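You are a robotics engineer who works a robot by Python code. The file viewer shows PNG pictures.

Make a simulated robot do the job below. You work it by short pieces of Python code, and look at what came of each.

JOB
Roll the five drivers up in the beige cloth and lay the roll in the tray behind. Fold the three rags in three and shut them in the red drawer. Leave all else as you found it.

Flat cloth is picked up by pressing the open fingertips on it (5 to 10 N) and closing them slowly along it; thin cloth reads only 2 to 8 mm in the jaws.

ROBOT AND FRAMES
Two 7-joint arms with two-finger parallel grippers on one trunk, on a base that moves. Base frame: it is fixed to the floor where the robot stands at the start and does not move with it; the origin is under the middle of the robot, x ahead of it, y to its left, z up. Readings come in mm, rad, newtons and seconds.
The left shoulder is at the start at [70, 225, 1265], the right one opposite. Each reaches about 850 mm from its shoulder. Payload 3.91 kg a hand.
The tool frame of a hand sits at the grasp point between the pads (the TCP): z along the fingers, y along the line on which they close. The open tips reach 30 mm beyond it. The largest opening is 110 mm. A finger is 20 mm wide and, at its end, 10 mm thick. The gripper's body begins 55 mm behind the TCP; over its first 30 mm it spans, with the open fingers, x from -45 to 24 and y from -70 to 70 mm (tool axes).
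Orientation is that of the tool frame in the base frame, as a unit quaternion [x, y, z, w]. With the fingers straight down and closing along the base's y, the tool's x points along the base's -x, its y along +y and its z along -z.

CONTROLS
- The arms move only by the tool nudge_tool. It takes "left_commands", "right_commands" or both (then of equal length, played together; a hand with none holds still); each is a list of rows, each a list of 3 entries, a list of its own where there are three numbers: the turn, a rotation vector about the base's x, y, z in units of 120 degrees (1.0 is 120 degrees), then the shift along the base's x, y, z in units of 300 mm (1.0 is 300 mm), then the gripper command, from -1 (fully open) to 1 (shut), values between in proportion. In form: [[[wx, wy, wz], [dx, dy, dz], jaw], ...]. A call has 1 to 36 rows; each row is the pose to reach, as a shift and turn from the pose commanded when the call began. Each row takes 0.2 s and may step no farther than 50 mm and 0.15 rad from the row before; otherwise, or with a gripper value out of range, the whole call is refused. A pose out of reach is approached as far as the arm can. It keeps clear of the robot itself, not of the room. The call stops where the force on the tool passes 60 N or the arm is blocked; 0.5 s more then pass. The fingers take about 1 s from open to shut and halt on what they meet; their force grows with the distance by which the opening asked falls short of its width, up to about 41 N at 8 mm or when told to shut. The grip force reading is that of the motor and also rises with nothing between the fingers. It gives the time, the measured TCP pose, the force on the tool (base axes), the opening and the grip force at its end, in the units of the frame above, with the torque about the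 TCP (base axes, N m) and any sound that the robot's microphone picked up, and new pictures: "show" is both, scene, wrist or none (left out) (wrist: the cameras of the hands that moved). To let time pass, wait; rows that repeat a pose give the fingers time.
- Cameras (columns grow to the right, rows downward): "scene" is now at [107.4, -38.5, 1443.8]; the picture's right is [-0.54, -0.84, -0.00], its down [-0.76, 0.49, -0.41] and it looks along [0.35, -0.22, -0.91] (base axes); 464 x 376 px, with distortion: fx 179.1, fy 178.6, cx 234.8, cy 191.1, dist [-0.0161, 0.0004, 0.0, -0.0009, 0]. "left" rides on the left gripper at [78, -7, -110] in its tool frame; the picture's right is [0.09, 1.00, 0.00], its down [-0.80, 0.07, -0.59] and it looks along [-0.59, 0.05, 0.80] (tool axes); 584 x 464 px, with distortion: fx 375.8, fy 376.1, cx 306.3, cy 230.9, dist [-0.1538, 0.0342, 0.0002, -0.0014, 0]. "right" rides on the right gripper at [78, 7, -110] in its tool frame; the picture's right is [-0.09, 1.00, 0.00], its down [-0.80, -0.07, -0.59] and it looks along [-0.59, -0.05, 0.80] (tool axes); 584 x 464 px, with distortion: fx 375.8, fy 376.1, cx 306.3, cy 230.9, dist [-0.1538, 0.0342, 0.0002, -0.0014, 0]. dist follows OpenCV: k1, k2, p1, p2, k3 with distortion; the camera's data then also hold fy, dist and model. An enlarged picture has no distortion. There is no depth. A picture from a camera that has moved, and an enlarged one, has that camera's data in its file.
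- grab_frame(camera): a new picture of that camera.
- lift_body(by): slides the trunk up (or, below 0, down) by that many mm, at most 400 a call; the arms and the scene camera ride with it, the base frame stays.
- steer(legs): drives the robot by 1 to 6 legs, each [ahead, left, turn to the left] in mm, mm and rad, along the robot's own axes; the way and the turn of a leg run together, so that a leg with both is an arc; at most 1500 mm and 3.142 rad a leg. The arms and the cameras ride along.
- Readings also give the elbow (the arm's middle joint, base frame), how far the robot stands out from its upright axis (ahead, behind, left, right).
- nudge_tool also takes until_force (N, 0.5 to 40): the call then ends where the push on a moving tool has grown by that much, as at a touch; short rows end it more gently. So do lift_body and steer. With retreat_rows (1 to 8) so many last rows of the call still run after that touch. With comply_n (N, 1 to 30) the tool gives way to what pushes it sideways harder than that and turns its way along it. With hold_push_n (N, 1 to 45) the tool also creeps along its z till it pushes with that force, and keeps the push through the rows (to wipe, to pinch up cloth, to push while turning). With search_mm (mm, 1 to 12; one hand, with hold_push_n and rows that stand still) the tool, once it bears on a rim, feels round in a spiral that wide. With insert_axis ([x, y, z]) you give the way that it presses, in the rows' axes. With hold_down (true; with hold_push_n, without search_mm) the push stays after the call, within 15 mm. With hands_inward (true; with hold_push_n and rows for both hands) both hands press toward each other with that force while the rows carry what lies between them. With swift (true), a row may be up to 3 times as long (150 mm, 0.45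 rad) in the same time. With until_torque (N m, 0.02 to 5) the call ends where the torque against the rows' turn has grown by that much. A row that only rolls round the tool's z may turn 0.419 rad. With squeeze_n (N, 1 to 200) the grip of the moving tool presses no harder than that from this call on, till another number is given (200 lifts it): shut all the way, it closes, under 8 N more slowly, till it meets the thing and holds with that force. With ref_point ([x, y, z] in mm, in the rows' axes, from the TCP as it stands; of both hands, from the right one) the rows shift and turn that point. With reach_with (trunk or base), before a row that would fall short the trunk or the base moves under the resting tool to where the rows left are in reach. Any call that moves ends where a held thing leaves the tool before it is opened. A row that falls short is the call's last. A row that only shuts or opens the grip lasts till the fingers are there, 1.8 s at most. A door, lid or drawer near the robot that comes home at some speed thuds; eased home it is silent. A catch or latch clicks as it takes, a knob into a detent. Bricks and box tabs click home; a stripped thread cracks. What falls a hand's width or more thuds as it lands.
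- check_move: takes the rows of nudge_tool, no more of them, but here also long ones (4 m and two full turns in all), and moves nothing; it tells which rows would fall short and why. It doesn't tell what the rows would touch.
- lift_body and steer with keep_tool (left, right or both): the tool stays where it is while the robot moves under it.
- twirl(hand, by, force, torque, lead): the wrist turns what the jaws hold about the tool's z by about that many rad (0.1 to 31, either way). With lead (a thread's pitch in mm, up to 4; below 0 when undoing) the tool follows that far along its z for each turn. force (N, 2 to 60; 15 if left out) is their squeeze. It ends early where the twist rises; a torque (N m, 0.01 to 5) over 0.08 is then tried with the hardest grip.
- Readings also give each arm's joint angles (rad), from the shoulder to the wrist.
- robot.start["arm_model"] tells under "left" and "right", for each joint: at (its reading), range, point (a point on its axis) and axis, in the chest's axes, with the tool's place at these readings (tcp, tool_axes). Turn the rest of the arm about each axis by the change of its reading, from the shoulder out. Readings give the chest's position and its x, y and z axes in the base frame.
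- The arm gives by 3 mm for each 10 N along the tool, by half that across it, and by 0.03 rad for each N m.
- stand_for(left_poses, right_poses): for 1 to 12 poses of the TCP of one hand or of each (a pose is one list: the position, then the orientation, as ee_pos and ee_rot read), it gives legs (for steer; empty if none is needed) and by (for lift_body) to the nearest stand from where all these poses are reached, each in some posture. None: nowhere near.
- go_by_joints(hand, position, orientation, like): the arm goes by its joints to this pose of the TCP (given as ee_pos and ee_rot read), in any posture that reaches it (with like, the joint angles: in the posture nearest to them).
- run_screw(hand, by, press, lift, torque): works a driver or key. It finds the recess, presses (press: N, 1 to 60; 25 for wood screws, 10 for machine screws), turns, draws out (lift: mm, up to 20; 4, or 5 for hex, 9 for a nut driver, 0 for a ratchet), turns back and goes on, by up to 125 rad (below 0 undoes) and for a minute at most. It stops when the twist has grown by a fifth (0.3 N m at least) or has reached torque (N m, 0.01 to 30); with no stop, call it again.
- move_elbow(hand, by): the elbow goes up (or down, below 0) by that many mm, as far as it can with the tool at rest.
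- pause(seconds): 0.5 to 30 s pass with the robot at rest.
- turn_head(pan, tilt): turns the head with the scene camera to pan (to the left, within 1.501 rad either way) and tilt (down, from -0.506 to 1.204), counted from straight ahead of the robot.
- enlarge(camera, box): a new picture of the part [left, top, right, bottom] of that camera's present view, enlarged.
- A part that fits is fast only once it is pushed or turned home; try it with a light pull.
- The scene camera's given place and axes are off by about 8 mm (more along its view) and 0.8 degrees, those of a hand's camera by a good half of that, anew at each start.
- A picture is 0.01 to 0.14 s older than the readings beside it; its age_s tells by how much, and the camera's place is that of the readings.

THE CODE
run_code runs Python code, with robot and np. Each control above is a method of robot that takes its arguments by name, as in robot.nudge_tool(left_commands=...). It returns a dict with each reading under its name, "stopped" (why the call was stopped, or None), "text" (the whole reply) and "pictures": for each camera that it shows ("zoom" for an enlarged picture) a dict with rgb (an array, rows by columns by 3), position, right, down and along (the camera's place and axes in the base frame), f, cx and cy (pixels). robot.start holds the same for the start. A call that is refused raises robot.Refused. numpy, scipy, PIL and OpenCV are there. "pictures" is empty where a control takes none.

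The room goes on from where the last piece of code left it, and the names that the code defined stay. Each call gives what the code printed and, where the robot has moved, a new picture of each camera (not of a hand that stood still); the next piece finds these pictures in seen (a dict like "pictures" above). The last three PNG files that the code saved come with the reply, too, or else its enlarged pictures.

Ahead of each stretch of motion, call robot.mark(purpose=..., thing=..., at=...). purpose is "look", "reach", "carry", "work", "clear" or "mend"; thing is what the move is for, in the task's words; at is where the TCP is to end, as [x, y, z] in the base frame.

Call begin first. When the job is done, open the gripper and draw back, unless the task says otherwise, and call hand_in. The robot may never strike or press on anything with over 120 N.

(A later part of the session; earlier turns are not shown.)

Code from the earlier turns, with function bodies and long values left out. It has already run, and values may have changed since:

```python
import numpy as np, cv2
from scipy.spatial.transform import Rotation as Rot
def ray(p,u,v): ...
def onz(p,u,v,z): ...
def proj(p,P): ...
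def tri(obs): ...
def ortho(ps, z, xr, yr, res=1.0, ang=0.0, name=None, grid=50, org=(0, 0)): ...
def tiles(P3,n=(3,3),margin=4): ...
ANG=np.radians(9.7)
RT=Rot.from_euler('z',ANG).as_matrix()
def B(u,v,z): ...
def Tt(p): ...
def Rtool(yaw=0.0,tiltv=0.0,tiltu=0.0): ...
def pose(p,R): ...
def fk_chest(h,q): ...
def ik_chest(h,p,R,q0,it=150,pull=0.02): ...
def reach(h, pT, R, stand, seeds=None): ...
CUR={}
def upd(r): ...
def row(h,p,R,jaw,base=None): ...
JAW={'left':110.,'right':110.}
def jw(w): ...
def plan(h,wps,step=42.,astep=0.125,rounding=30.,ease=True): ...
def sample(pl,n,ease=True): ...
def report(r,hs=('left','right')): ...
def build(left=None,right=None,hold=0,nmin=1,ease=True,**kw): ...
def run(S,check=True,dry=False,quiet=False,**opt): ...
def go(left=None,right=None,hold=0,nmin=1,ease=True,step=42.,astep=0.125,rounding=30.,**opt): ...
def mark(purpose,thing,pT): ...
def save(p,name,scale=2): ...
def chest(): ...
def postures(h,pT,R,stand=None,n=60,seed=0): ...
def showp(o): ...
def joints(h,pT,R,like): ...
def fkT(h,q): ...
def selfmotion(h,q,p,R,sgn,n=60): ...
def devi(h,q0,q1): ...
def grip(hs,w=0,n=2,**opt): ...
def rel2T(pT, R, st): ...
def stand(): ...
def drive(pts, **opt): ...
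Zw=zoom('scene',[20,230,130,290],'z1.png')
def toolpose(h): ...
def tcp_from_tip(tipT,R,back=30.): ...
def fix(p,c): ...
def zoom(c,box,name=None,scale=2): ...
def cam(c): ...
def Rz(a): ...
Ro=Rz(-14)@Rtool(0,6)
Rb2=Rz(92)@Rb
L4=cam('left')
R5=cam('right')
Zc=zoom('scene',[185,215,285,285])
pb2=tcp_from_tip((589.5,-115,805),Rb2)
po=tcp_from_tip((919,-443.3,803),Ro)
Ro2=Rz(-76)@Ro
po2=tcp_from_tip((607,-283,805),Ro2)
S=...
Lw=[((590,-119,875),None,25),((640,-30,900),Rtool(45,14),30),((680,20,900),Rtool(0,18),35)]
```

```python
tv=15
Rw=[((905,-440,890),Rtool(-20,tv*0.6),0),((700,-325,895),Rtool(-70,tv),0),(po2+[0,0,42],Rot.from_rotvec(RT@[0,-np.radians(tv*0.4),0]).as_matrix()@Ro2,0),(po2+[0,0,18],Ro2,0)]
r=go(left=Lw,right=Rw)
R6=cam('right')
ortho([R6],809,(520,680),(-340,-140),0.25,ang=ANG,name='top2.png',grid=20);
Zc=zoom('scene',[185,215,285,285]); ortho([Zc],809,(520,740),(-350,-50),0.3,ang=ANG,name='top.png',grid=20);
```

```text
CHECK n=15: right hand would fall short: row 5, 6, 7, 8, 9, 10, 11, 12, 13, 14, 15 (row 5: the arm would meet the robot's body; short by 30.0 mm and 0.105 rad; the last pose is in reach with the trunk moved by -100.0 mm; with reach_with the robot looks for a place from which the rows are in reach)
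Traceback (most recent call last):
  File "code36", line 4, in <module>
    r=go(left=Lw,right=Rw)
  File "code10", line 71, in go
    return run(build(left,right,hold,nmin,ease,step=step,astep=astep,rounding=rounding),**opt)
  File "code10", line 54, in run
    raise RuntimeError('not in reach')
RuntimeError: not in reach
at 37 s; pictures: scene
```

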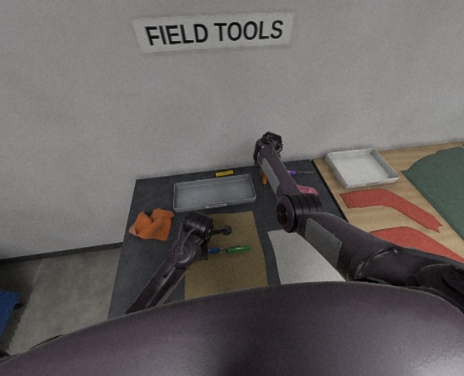

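```python
tipoff=CUR['right'][1].T@(B(780,-408,808)-CUR['right'][0])
Rw=[((905,-440,900),Rtool(-25,14),0),((700,-325,905),Rtool(-75,26),0),(po2+[0,0,42],Rot.from_rotvec(RT@[0,-np.radians(11),0]).as_matrix()@Ro2,0),(po2+[0,0,18],Ro2,0)]
S=build(left=Lw,right=Rw)
print(np.array([Tt(p+R@tipoff) for p,R,w in S['right']]))
run(S,dry=True);
```

```text
[[ 780.  -400.   821.8]
 [ 780.8 -385.2  846.5]
 [ 771.6 -362.1  858.9]
 [ 753.6 -332.4  860. ]
 [ 736.9 -303.6  861.6]
 [ 721.5 -276.3  864. ]
 [ 707.2 -250.4  867.2]
 [ 694.  -226.3  871.2]
 [ 681.5 -204.   875.9]
 [ 667.7 -184.2  877.6]
 [ 648.5 -167.7  870.3]
 [ 629.2 -152.3  861.2]
 [ 615.8 -141.5  849.8]
 [ 609.  -139.6  834.9]
 [ 607.6 -139.6  828. ]]
CHECK n=15: every row is in reach
at 37 s; pictures: scene
```

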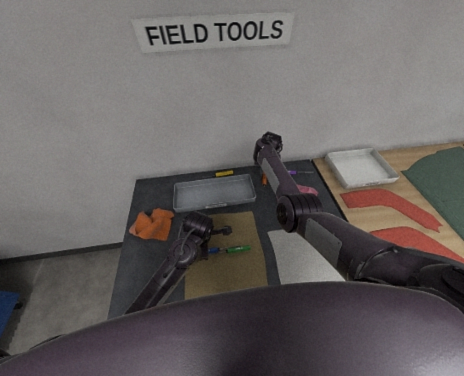

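```python
r=run(S)
R6=cam('right')
ortho([R6],809,(520,680),(-340,-140),0.25,ang=ANG,name='top2.png',grid=20);
Zc=zoom('scene',[185,215,285,285]); ortho([Zc],809,(520,740),(-350,-50),0.3,ang=ANG,name='top.png',grid=20);
```

```text
t=41.3 stopped=None
 left T=[680.2  19.7 900.3] F=[ 0.3  0.  -0.7] w=34.0 gf=0.0 q=[-0.18 -0.06  0.08  2.14 -0.31 -1.64  0.21]
 right T=[ 606.9 -280.3  852.5] F=[ 0.   0.  -1.7] w=17.2 gf=22.0 q=[ 0.28  0.37 -1.07  1.9   1.04 -2.    1.59]
  | left joints allow a turn about the tool's z of: [1.047, -3.665]
  | right joints allow a turn about the tool's z of: [1.396, -1.396]
at 41 s; pictures: scene, right, left, top2.png, top.png
```

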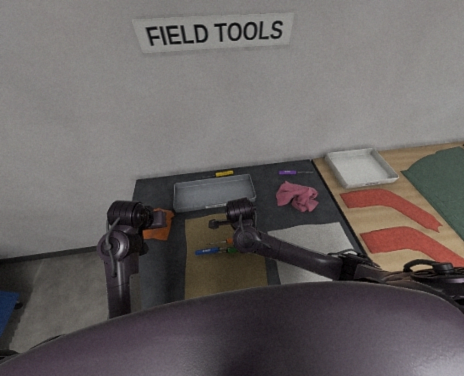

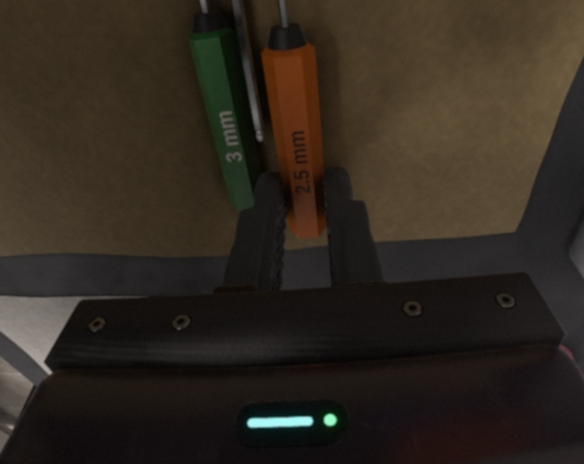

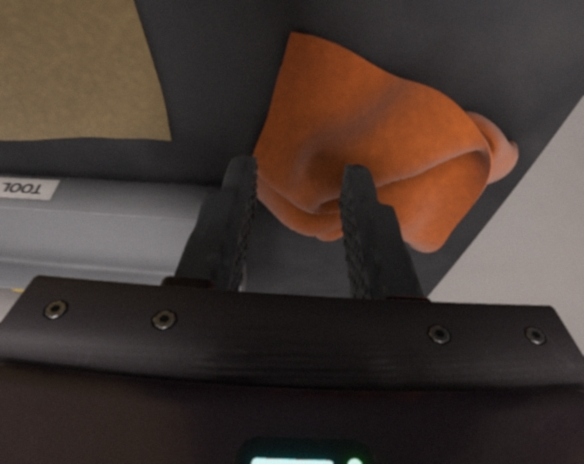

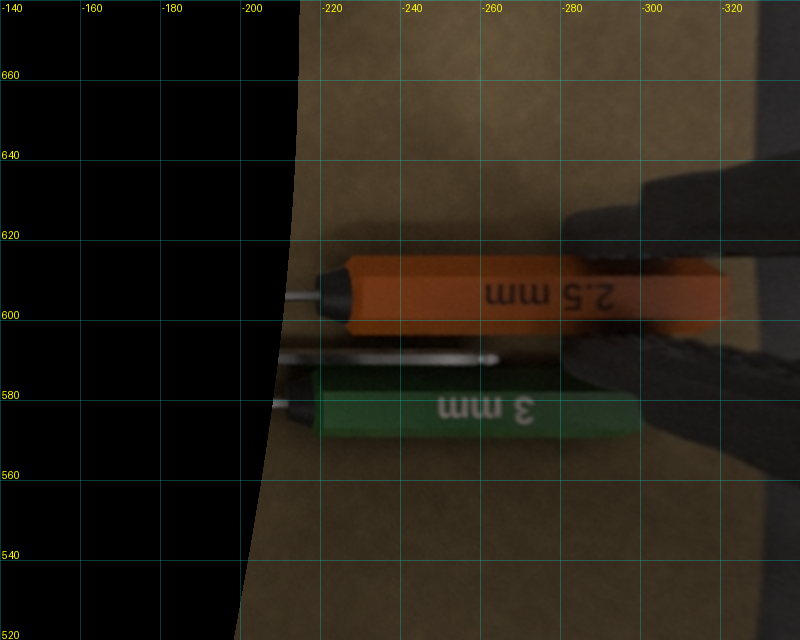

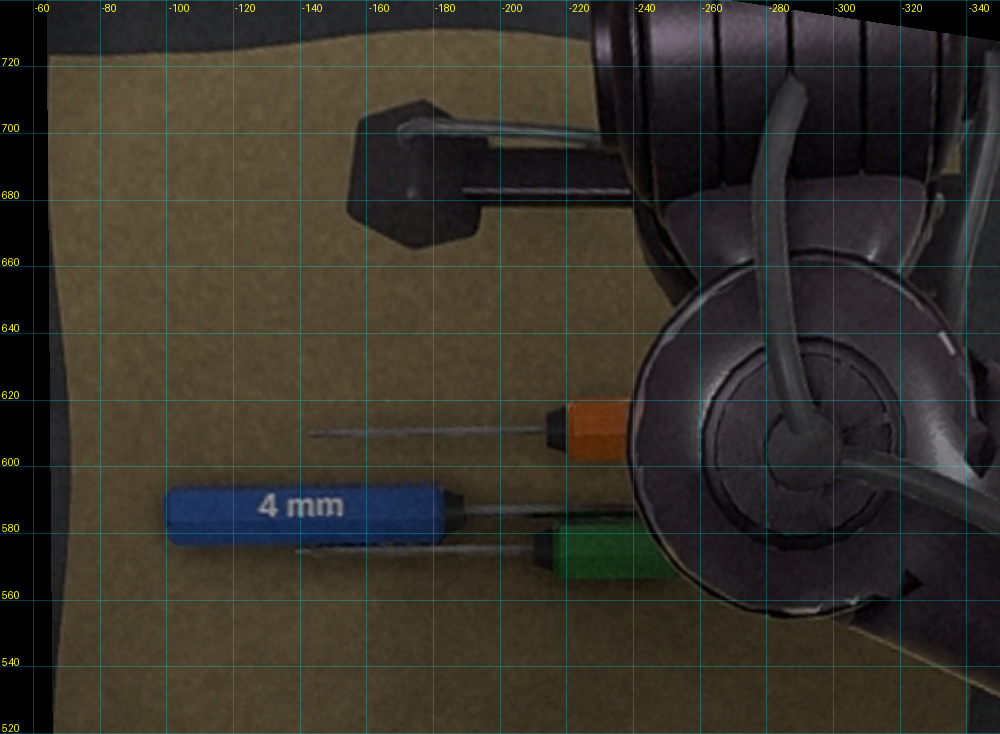

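```python
po2=tcp_from_tip((608,-283,805),Ro2)
r=go(right=[(po2,Ro2,0)],step=12,quiet=True); report(r,['right'])
r=grip(['right'],22.5,1)
Rp=Rz(-9)@Rtool(-90,13,12); pp=tcp_from_tip((905,-533,842),Rp)
mark('reach','the purple driver',pp)
S=build(right=[(po2+[0,0,35],Ro2,22.5),((700,-380,905),Rtool(-92,20,5),28),((860,-510,905),Rz(-9)@Rtool(-90,16,12),28),(pp,Rp,28)])
r=run(S)
R7=cam('right')
ortho([R7],809,(820,1000),(-700,-450),0.3,ang=ANG,name='top2.png',grid=20);
Zc=zoom('scene',[185,215,285,285]); ortho([Zc],809,(520,740),(-350,-50),0.3,ang=ANG,name='top.png',grid=20);
```

```text
t=42.6 stopped=None
 right T=[ 607.8 -279.8  834.9] F=[-1.  -0.9 -1.6] w=17.2 gf=22.8 q=[ 0.21  0.34 -1.01  1.86  0.98 -1.93  1.59]
  | right joints allow a turn about the tool's z of: [1.571, -1.396]
t=43.3 stopped=None
 right T=[ 607.7 -279.4  834.5] F=[-1.  -1.  -1.2] w=22.0 gf=0.0 q=[ 0.22  0.34 -1.01  1.86  0.98 -1.94  1.6 ]
  | right joints allow a turn about the tool's z of: [1.571, -1.396]
t=46.2 stopped=None
 right T=[ 897.5 -538.2  870.4] F=[-0.9  0.8 -0.7] w=28.0 gf=0.0 q=[ 0.77 -0.05  0.45  0.96  0.74 -1.43  0.67]
  | right joints allow a turn about the tool's z of: [4.014, -6.283]
at 46 s; pictures: scene, right, top2.png, top.png
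```

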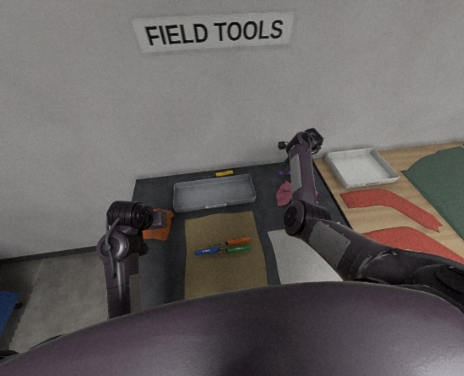

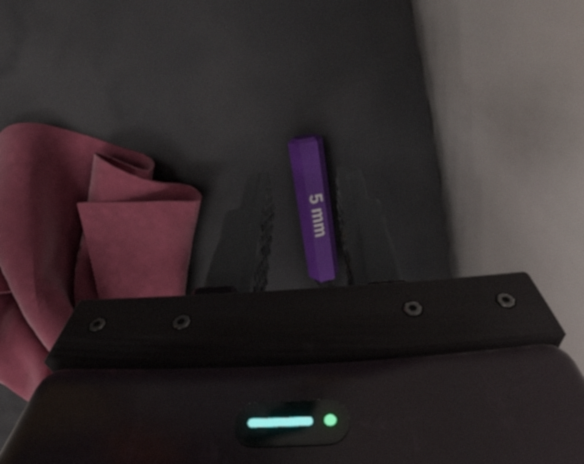

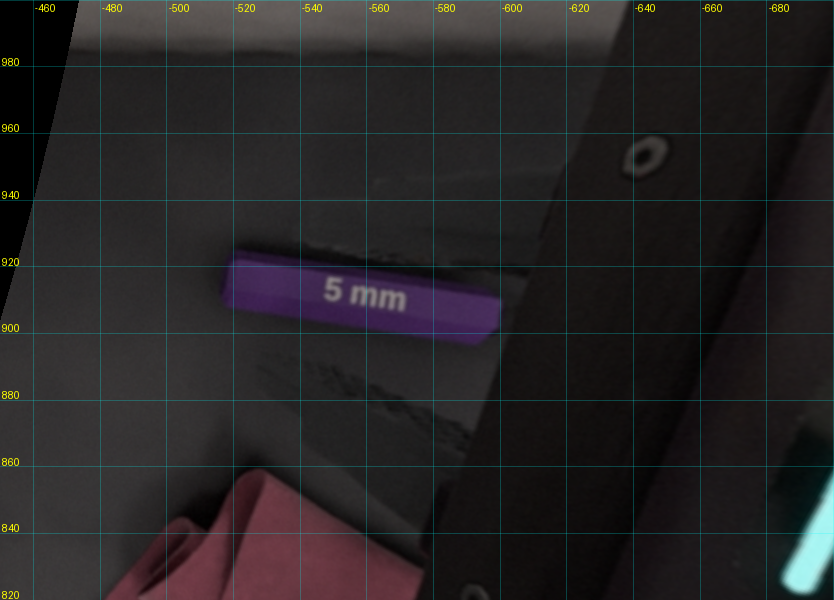

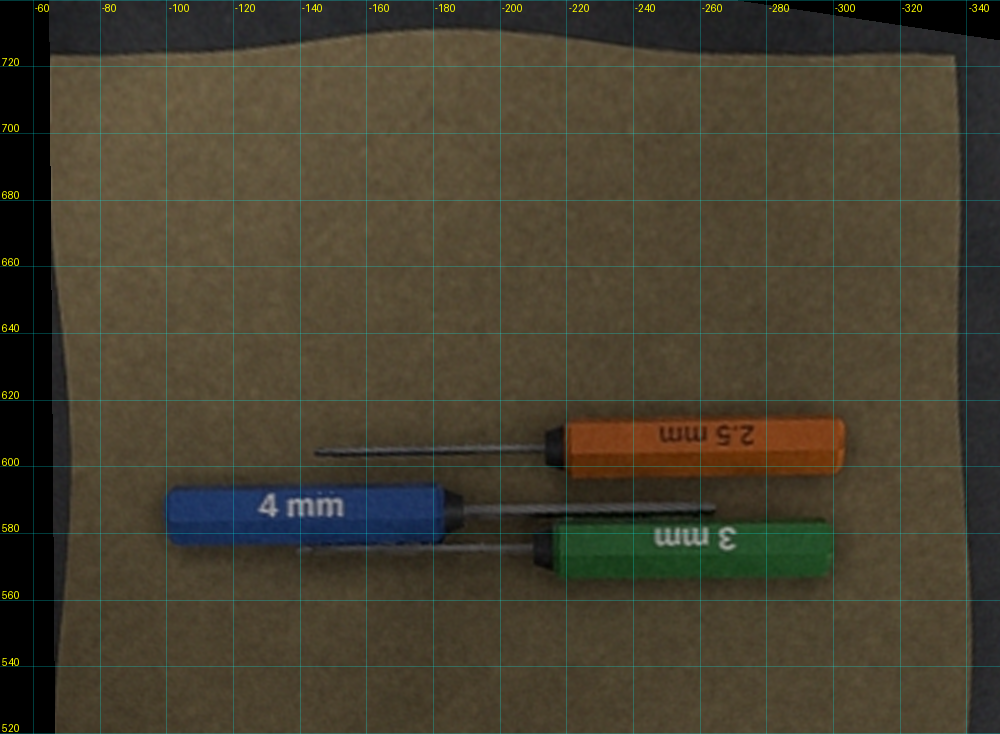

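```python
def lowest(R,w,thick=9.):
    # how far the lowest fingertip corner lies below the tips' middle
    return max(-(R@np.array([sx*10,sy*(w/2+thick),0]))[2] for sx in(-1,1) for sy in(-1,1))
Rp=Rz(-9)@Rtool(-90,7,12); pp=tcp_from_tip((912.8,-534,800.7+lowest(Rp,26)),Rp); print(pp,lowest(Rp,26))
r=go(right=[(pp+[0,0,15],Rp,26),(pp,Rp,26)],step=15,rounding=5)
r=grip(['right'],0,1,squeeze_n=25)
```

```text
[ 908.2 -539.5  834.5] 4.701653436982077
t=48.1 stopped=None
 right T=[ 908.  -539.7  834.4] F=[-0.7  0.4 -1.2] w=25.2 gf=0.1 q=[ 0.9   0.02  0.5   0.61  0.63 -1.33  0.76]
  | right joints allow a turn about the tool's z of: [2.618, -5.411]
t=49.2 stopped=None
 right T=[ 908.2 -539.1  834.6] F=[-0.   0.5 -0.3] w=16.8 gf=23.4 q=[ 0.91  0.02  0.49  0.6   0.62 -1.33  0.77]
  | right joints allow a turn about the tool's z of: [2.618, -5.411]
at 49 s; pictures: scene, right
```

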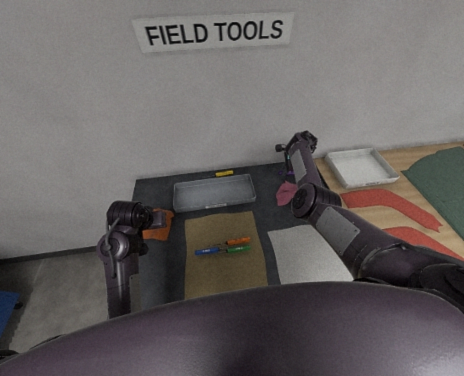

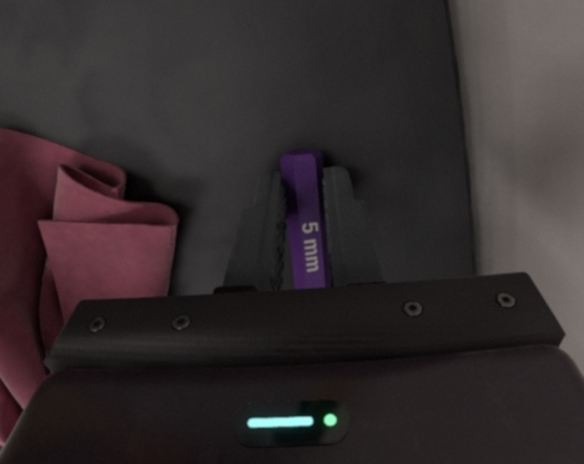

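```python
Rp2=Rtool(-90,7,12); pp2=tcp_from_tip((621,-118,807.5),Rp2)
mark('carry','the purple driver',pp2)
S=build(right=[((895,-530,905),Rz(-7)@Rtool(-90,12,12),0),((720,-300,912),Rtool(-90,20,12),0),(pp2+[0,0,40],Rtool(-90,12,12),0),(pp2+[0,0,8],Rp2,0),(pp2,Rp2,0)],rounding=20)
r=run(S)
Zc=zoom('scene',[185,215,285,285]); ortho([Zc],809,(520,740),(-350,-50),0.3,ang=ANG,name='top.png',grid=20);
```

```text
t=54.0 stopped=None
 right T=[ 617.9 -123.9  837.3] F=[-0.6  0.2 -1.1] w=16.8 gf=23.3 q=[ 0.   -0.09 -0.84  1.73  0.65 -1.55  1.76]
  | right joints allow a turn about the tool's z of: [0.698, -3.316]
at 54 s; pictures: scene, right, top.png
```

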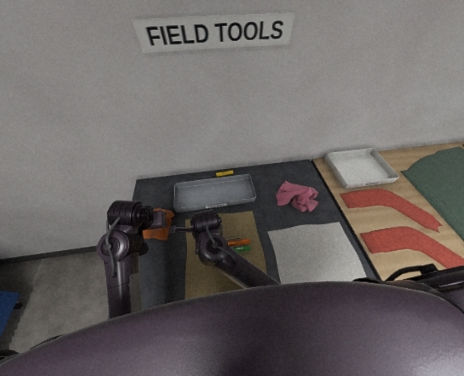

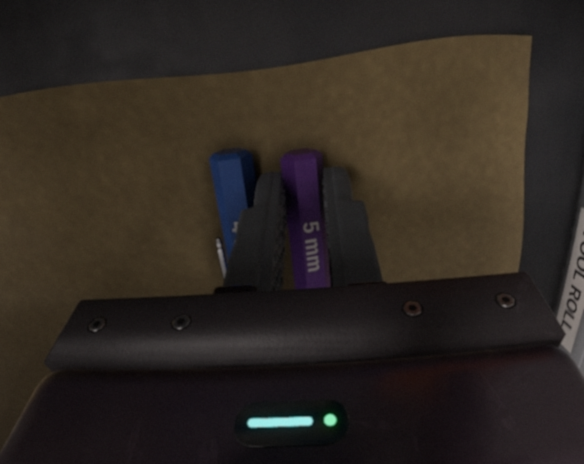

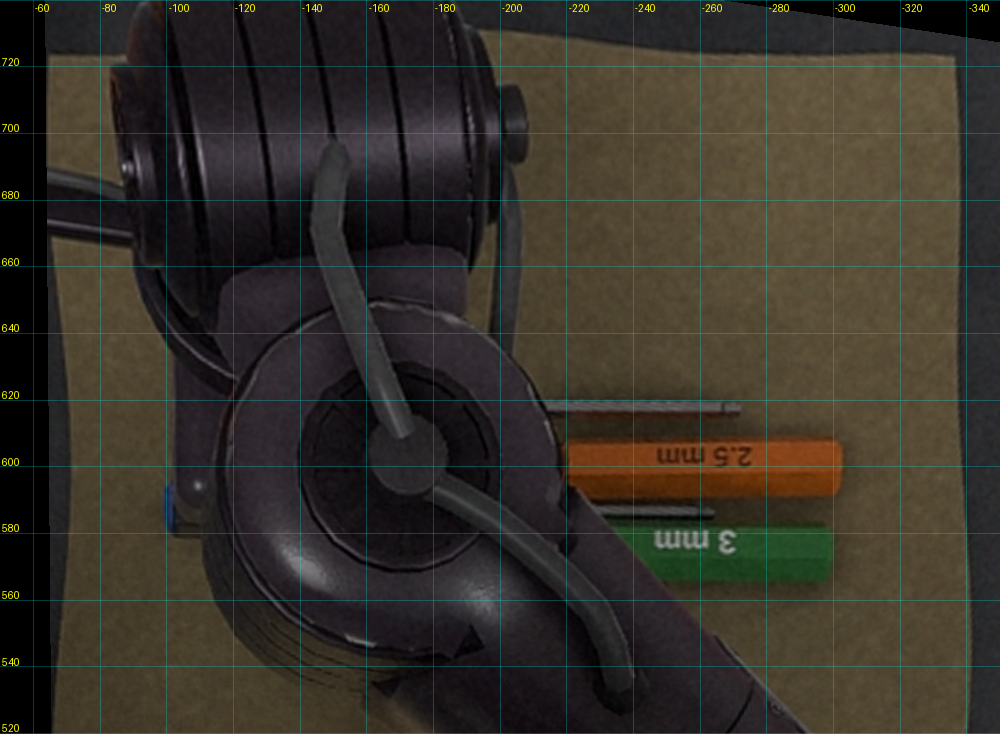

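```python
print([Tt(onz(Zw,u/2,v/2,0)) for u,v in((10,397),(400,340),(840,275))])
r=grip(['right'],22,1)
Ry=Rz(4)@Rtool(-90,21,0); tipy=np.array([947,-277,808.]); py=tcp_from_tip(tipy,Ry,30+40)
mark('reach','the yellow driver',py)
S=build(right=[(pp2+[-3,0,35],Rp2,22),((740,-200,900),Rtool(-88,24,5),25),(py+[-15,0,15],Ry,25),(py,Ry,25)],rounding=20)
r=run(S)
R8=cam('right')
ortho([R8],809,(860,1020),(-360,-140),0.25,ang=ANG,name='top2.png',grid=20);
Zc=zoom('scene',[185,215,285,285]); ortho([Zc],809,(520,740),(-350,-50),0.3,ang=ANG,name='top.png',grid=20);
```

```text
[array([ 973.7, 1412.4,    0. ]), array([ 974.4, 1063.6,    0. ]), array([975.9, 651. ,  -0. ])]
t=54.9 stopped=None
 right T=[ 617.5 -123.9  836.6] F=[-0.8  0.1 -1.3] w=21.6 gf=0.0 q=[ 0.   -0.09 -0.84  1.73  0.65 -1.55  1.76]
  | right joints allow a turn about the tool's z of: [0.698, -3.316]
t=57.6 stopped=None
 right T=[ 922.4 -278.2  874.3] F=[-0.1  0.5 -0.4] w=24.8 gf=0.0 q=[ 0.63 -0.17 -0.25  1.02  0.29 -1.3   1.51]
  | right joints allow a turn about the tool's z of: [0.349, -6.283]
at 58 s; pictures: scene, right, top2.png, top.png
```

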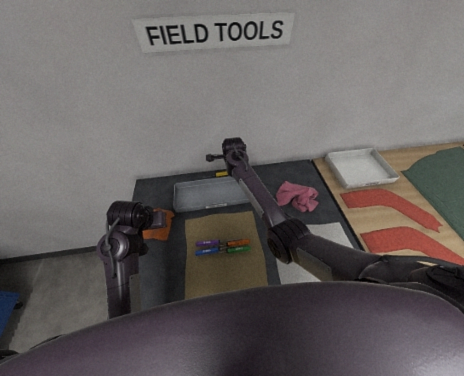

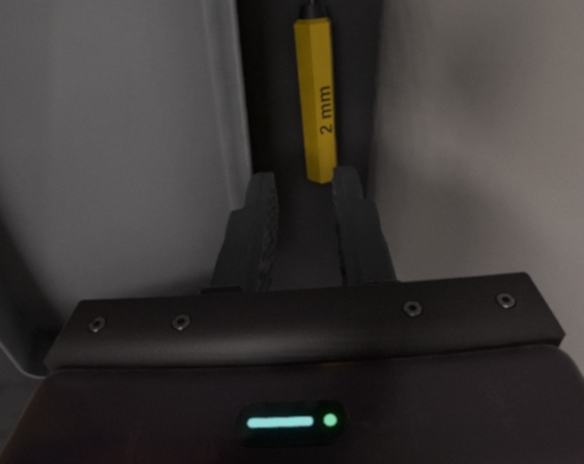

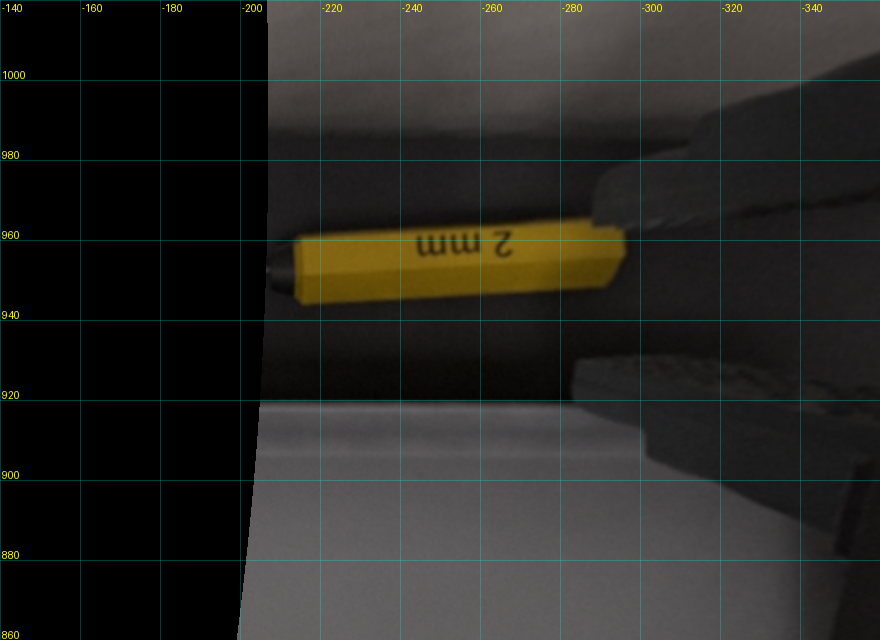

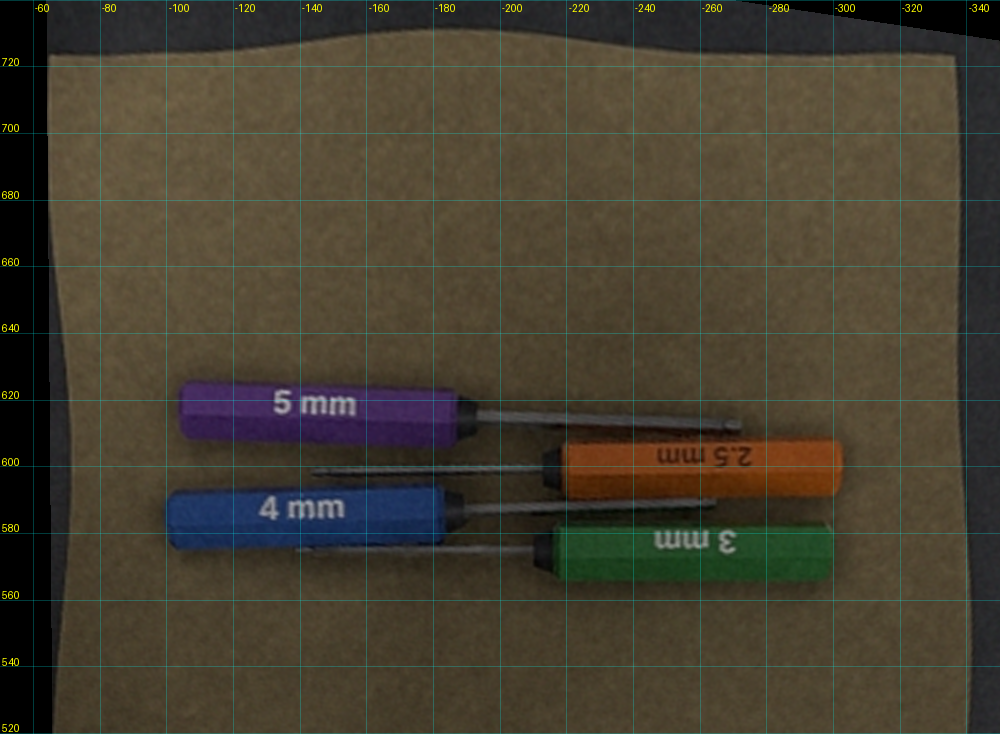

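```python
Ry=Rz(3)@Rtool(-90,21,0); tipy=np.array([956.3,-277,808.]); 
p1=tcp_from_tip(tipy,Ry,30+18); p2=tcp_from_tip(tipy,Ry,30-2)
mark('reach','the yellow driver',p2)
r=go(right=[(p1,Ry,24),(p2,Ry,24)],step=8,rounding=3,ease=False,until_force=5)
print(p2)
```

```text
t=60.3 stopped=stopped in row 6 (right hand): the force on the tool changed by as much as was asked; the commanded pose now lies on the row's line, as far along as the tool got
 right T=[ 946.6 -277.2  836.1] F=[-1.5  1.   0. ] w=24.8 gf=0.1 q=[ 0.75 -0.21 -0.18  0.72  0.24 -1.12  1.54]
  | right joints allow a turn about the tool's z of: [0.349, -6.283]
  | stopped in row 6 (right hand): the force on the tool changed by as much as was asked; the commanded pose now lies on the row's line, as far along as the tool got
[ 946.3 -277.5  834.1]
at 60 s; pictures: scene, right
```

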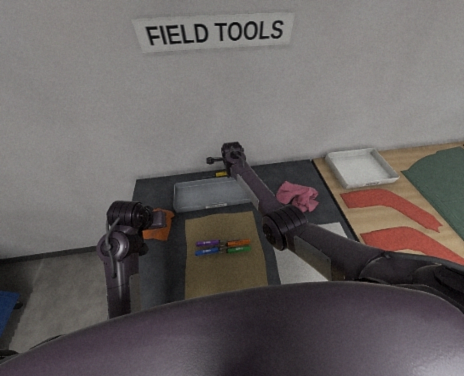

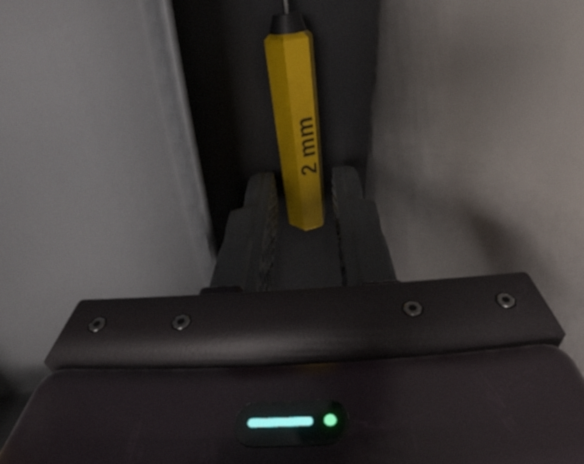

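```python
p,R=CUR['right']
r=run({'right':[(p+[0,0,-1.0],R,20),(p+[0,0,-2.0],R,0),(p+[0,0,-2.0],R,0)]},check=False,squeeze_n=18)
Zz=zoom('right',[200,20,420,290],'z1.png',1)
```

```text
t=61.4 stopped=None
 right T=[ 946.8 -277.5  835. ] F=[-1.   0.4  2.9] w=15.6 gf=15.5 q=[ 0.76 -0.21 -0.18  0.7   0.24 -1.11  1.55]
  | right joints allow a turn about the tool's z of: [0.349, -6.283]
at 61 s; pictures: scene, right, z1.png
```

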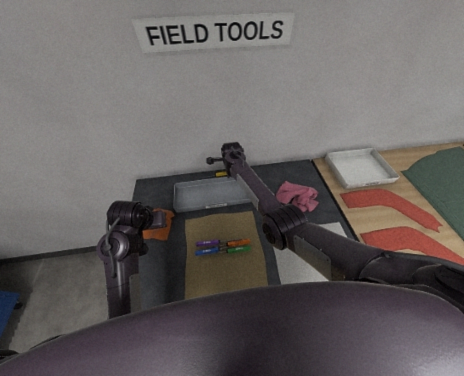

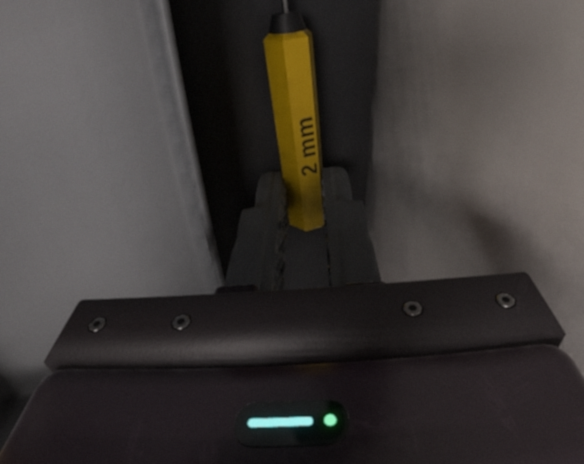

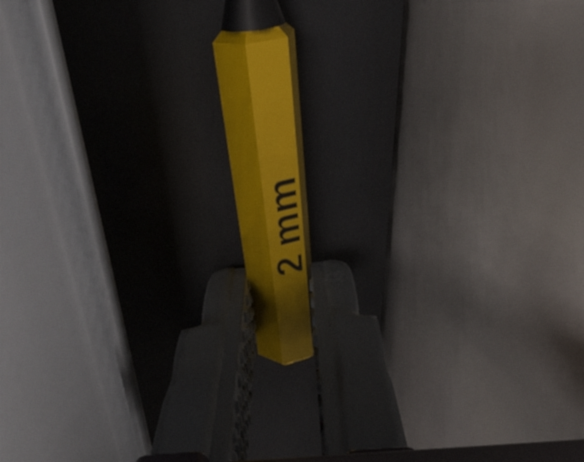

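```python
mark('carry','the yellow driver',(590,-281,850))
p=Tt(CUR['right'][0])
r=go(right=[(p+[-3,0,20],None,0),(p+[-18,0,52],None,0)],step=18)
```

```text
t=63.5 stopped=None
 right T=[ 927.3 -277.6  885.9] F=[-0.2 -0.7 -1.8] w=15.6 gf=15.9 q=[ 0.66 -0.18 -0.26  1.01  0.33 -1.32  1.5 ]
  | right joints allow a turn about the tool's z of: [0.349, -6.283]
at 64 s; pictures: scene, right
```

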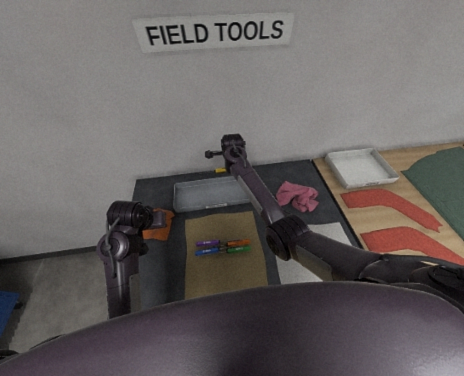

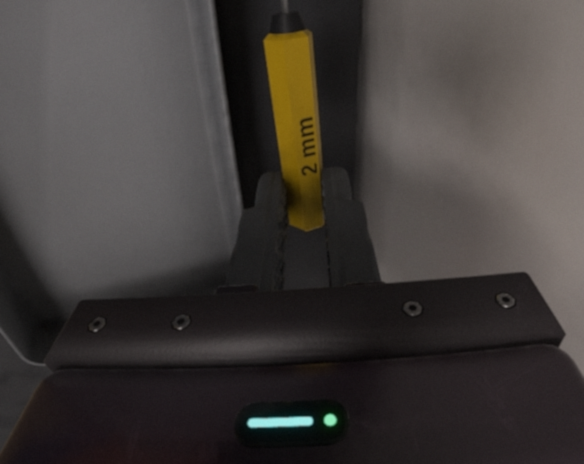

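```python
Ry2=Rtool(-90,10,0); py2=tcp_from_tip((589.5,-283,823.5),Ry2)
mark('carry','the yellow driver',py2)
r=go(right=[((800,-280,895),Rtool(-89,22),0),((620,-283,885),Rtool(-90,15),0),(py2+[0,0,8],Ry2,0),(py2,Ry2,0)],rounding=20)
Zz=zoom('right',[150,0,450,290],'z1.png',1)
```

```text
t=66.5 stopped=None
 right T=[ 583.9 -283.5  852.7] F=[-0.3  0.4 -1.6] w=15.6 gf=16.2 q=[-0.07  0.41 -0.85  2.12  0.66 -1.68  1.83]
  | right joints allow a turn about the tool's z of: [1.571, -2.094]
at 67 s; pictures: scene, right, z1.png
```

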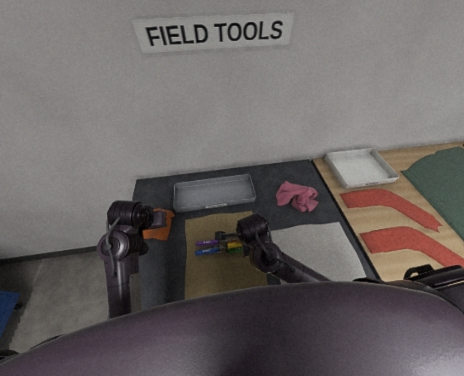

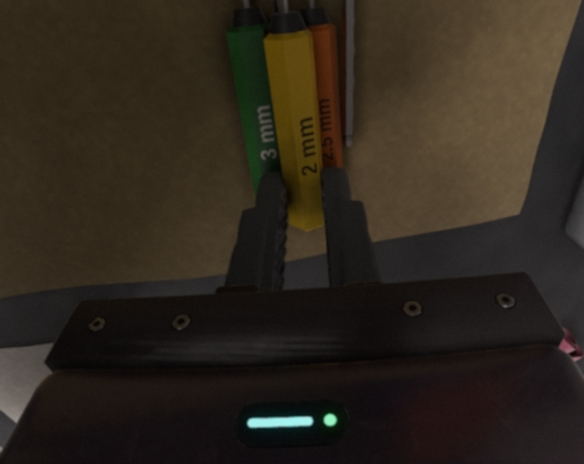

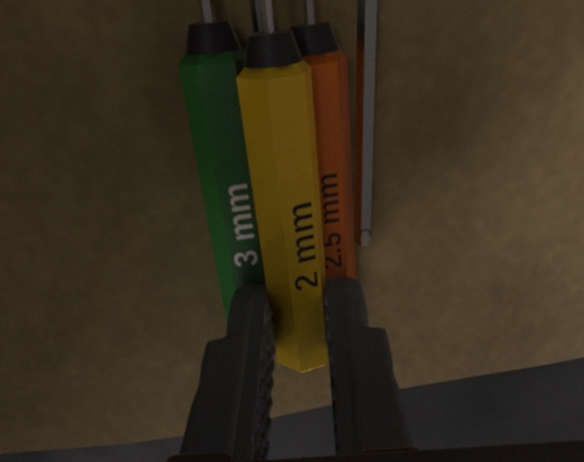

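```python
mark('clear','the yellow driver',(640,-320,895))
r=grip(['right'],26,1)
r=go(right=[(py2+[0,0,28],Ry2,26),((630,-320,893),Rtool(-60,18),35),((670,-340,895),Rtool(0,18),40)],rounding=15)
Zc=zoom('scene',[185,215,285,285],'z1.png'); ortho([Zc],809,(520,740),(-350,-50),0.3,ang=ANG,name='top.png',grid=20);
```

```text
t=67.3 stopped=None
 right T=[ 583.9 -283.2  853.2] F=[-0.3  0.5 -0.7] w=25.6 gf=0.1 q=[-0.07  0.4  -0.85  2.12  0.66 -1.69  1.83]
  | right joints allow a turn about the tool's z of: [1.571, -2.094]
t=70.9 stopped=None
 right T=[ 669.6 -339.9  895.1] F=[-1.5 -0.7 -0.7] w=40.8 gf=0.0 q=[-0.14  0.18 -0.35  2.13  0.09 -1.64  0.31]
  | right joints allow a turn about the tool's z of: [3.316, -3.142]
at 71 s; pictures: scene, right, z1.png, top.png
```

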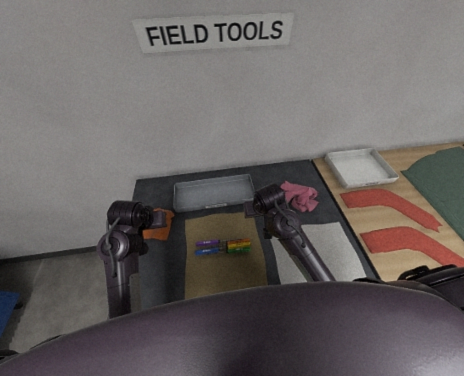

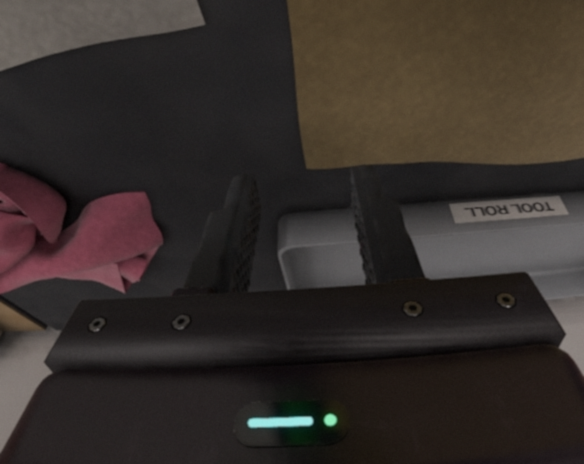

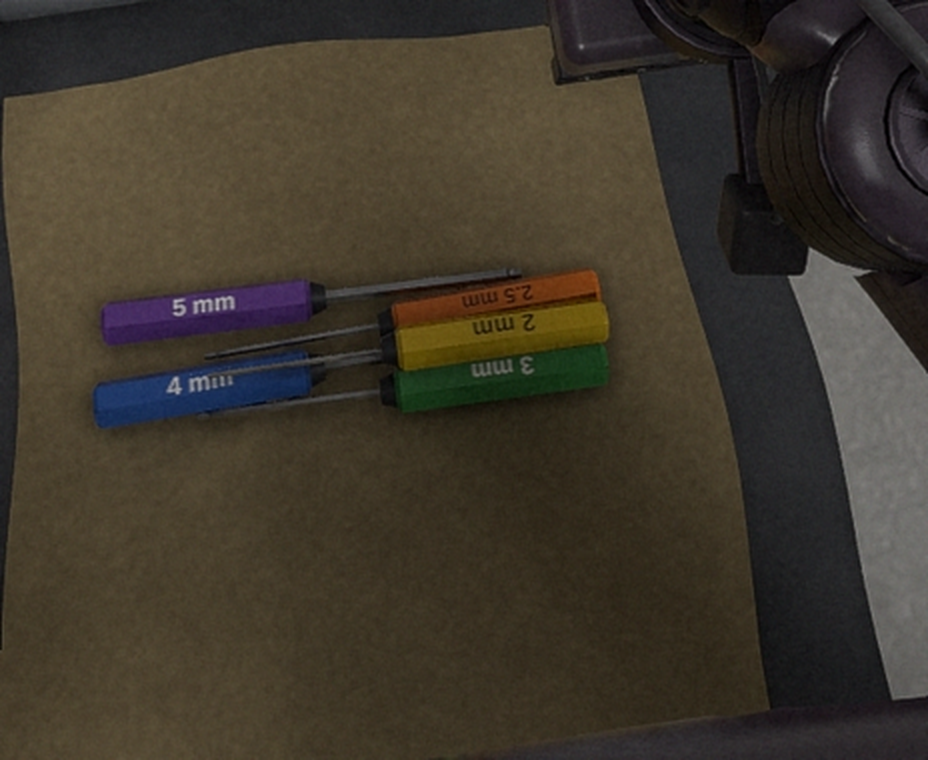

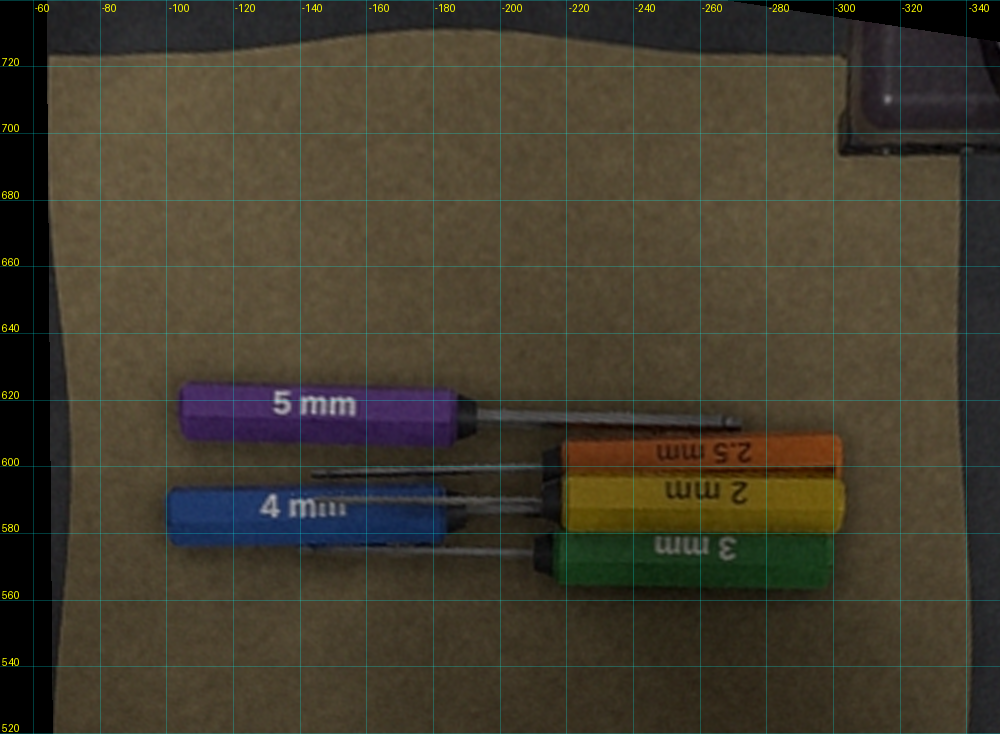

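```python
SG={'left':1,'right':-1}
def Ru(h,tv=0,tu=0): return Rtool(-90*SG[h],tv,-SG[h]*tu)   # closing along u, camera outward; tu>0: pointing inward
VC=-200.
def both(f): return {h:f(h) for h in('left','right')}
def flap(h):
    v=VC+SG[h]*95
    W=[((708,v,825),0,36),((708,v,802),0,36),((690,v,835),8,0),((650,v,858),20,0),((605,v,848),32,0),((570,v,830),40,0),((540,v,860),40,30)]
    return [(tcp_from_tip(p,Ru(h,t)),Ru(h,t),w) for p,t,w in W]
go(**both(flap),dry=True);
```

```text
CHECK n=21: left hand would fall short: row 2, 3, 4, 5, 6, 7, 8, 9, 10, 11, 12, 13, 14, 15, 16 (row 2: the arm would meet the robot's body; short by 7.0 mm and 0.087 rad; another posture of the arm reaches the last pose; with reach_with the robot looks for a place from which the rows are in reach)
right hand would fall short: row 4, 5, 6, 7, 8, 9, 10, 11, 12, 13, 14, 15, 16, 17 (row 4: the arm would meet the robot's body; short by 6.0 mm and 0.122 rad; another posture of the arm reaches the last pose; with reach_with the robot looks for a place from which the rows are in reach)
at 71 s; pictures: scene
```

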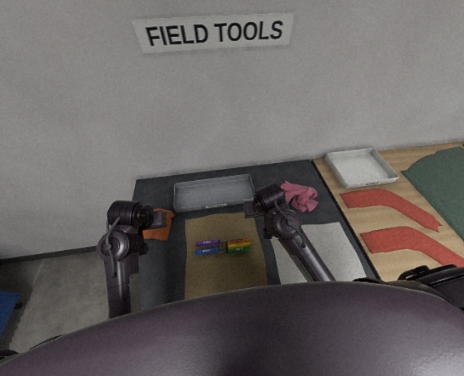

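```python
def flap(h):
    v=VC+SG[h]*95
    W=[((705,v+SG[h]*15,862),20,36),((708,v,825),0,36),((708,v,802),0,36),((690,v,835),8,0),((650,v,858),20,0),((605,v,848),32,0),((570,v,830),40,0),((540,v,860),40,30)]
    return [(tcp_from_tip(p,Ru(h,t)),Ru(h,t),w) for p,t,w in W]
go(**both(flap),dry=True);
```

```text
CHECK n=24: every row is in reach
at 71 s; pictures: scene
```

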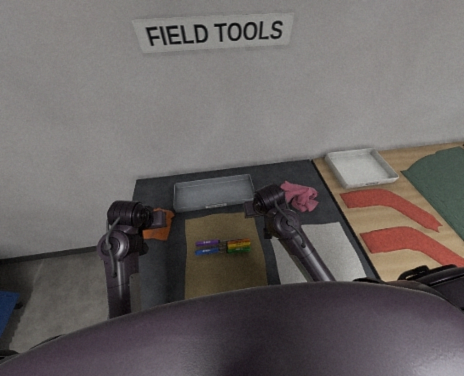

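```python
def tipw(h,p,R,w): return (tcp_from_tip(p,R),R,w)
def pre(h):
    v=VC+SG[h]*95
    return [tipw(h,(705,v+SG[h]*15,862),Ru(h,20),36),tipw(h,(706,v,830),Ru(h,3),36),tipw(h,(706,v,810),Ru(h,0),36)]
mark('reach','the far edge of the beige cloth',(706,-295,832))
r=go(**both(pre),rounding=15)
La=cam('left');Ra=cam('right')
```

```text
t=75.5 stopped=None
 left T=[ 705.1 -105.5  840.1] F=[-0.8  0.   0. ] w=34.0 gf=0.0 q=[ 0.1  -0.09 -0.23  1.68 -0.29 -1.8  -1.05]
 right T=[ 704.6 -295.4  840. ] F=[-0.8  0.4 -0.5] w=37.6 gf=0.1 q=[ 0.1  -0.14 -0.15  1.66 -0.51 -1.81 -0.91]
  | left joints allow a turn about the tool's z of: [0.698, -0.524]
  | right joints allow a turn about the tool's z of: [0.349, -0.175]
at 75 s; pictures: scene, right, left
```

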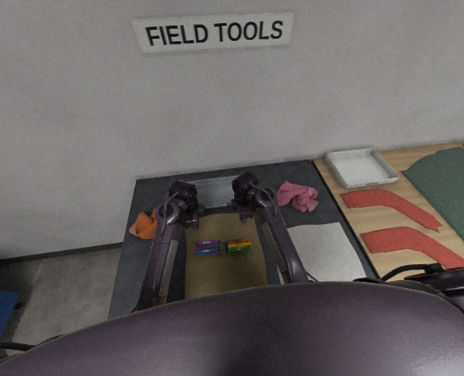

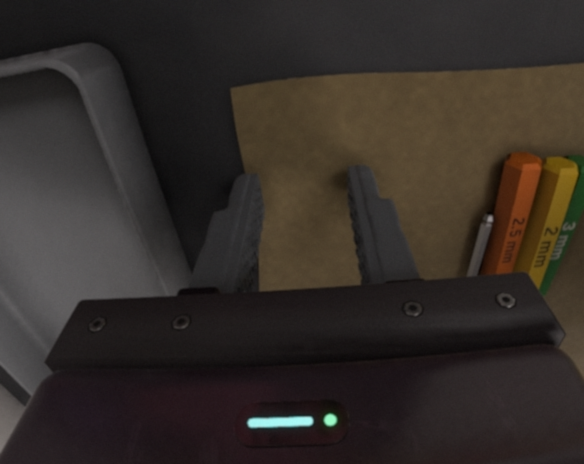

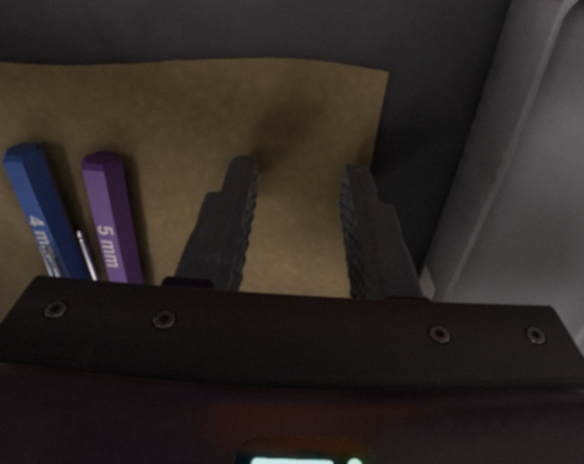

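```python
def press(hs,dz,N=7,n=4):
    S={h:[(CUR[h][0]+[0,0,-dz],CUR[h][1],JAW[h])]*n for h in hs}
    return run(S,check=False,hold_push_n=N)
def shut(hs,N=7,n=6,shift=None,sq=30,**opt):
    S={}
    for h in hs:
        p,R=CUR[h]; w0=JAW[h]; d=RT@np.array(shift[h] if isinstance(shift,dict) else shift,float) if shift is not None else np.zeros(3)
        S[h]=[(p+d*min(k/n,1),R,max(w0*(1-k/n),0)) for k in range(1,n+2)]
    return run(S,check=False,hold_push_n=N,squeeze_n=sq,**opt)
mark('work','pinch the far edge of the beige cloth',(706,-295,830))
r=press(['left','right'],8)
r=shut(['left','right'],shift=(-6,0,0))
Zl_=zoom('left',[150,40,450,290],'z1.png',1);Zr_=zoom('right',[150,40,450,290],'z2.png',1)
```

```text
t=76.7 stopped=None
 left T=[ 706.4 -105.3  831.6] F=[-0.5  0.8  6.5] w=34.0 gf=0.0 q=[ 0.1  -0.08 -0.23  1.65 -0.29 -1.77 -1.05]
 right T=[ 705.6 -295.   831.4] F=[-1.1 -2.3  7.8] w=35.6 gf=0.1 q=[ 0.11 -0.12 -0.16  1.64 -0.51 -1.78 -0.9 ]
  | left joints allow a turn about the tool's z of: [0.873, -0.698]
  | right joints allow a turn about the tool's z of: [0.524, -0.349]
t=79.6 stopped=None
 left T=[ 700.5 -105.7  831.5] F=[ 2.3 -0.3  7.2] w=2.0 gf=24.5 q=[ 0.08 -0.08 -0.23  1.68 -0.29 -1.77 -1.05]
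 right T=[ 699.4 -295.3  831.6] F=[-2.  -0.1  7.6] w=2.0 gf=23.1 q=[ 0.09 -0.12 -0.16  1.66 -0.51 -1.79 -0.9 ]
  | left joints allow a turn about the tool's z of: [1.047, -0.698]
  | right joints allow a turn about the tool's z of: [0.524, -0.349]
at 80 s; pictures: scene, right, left, z1.png, z2.png
```

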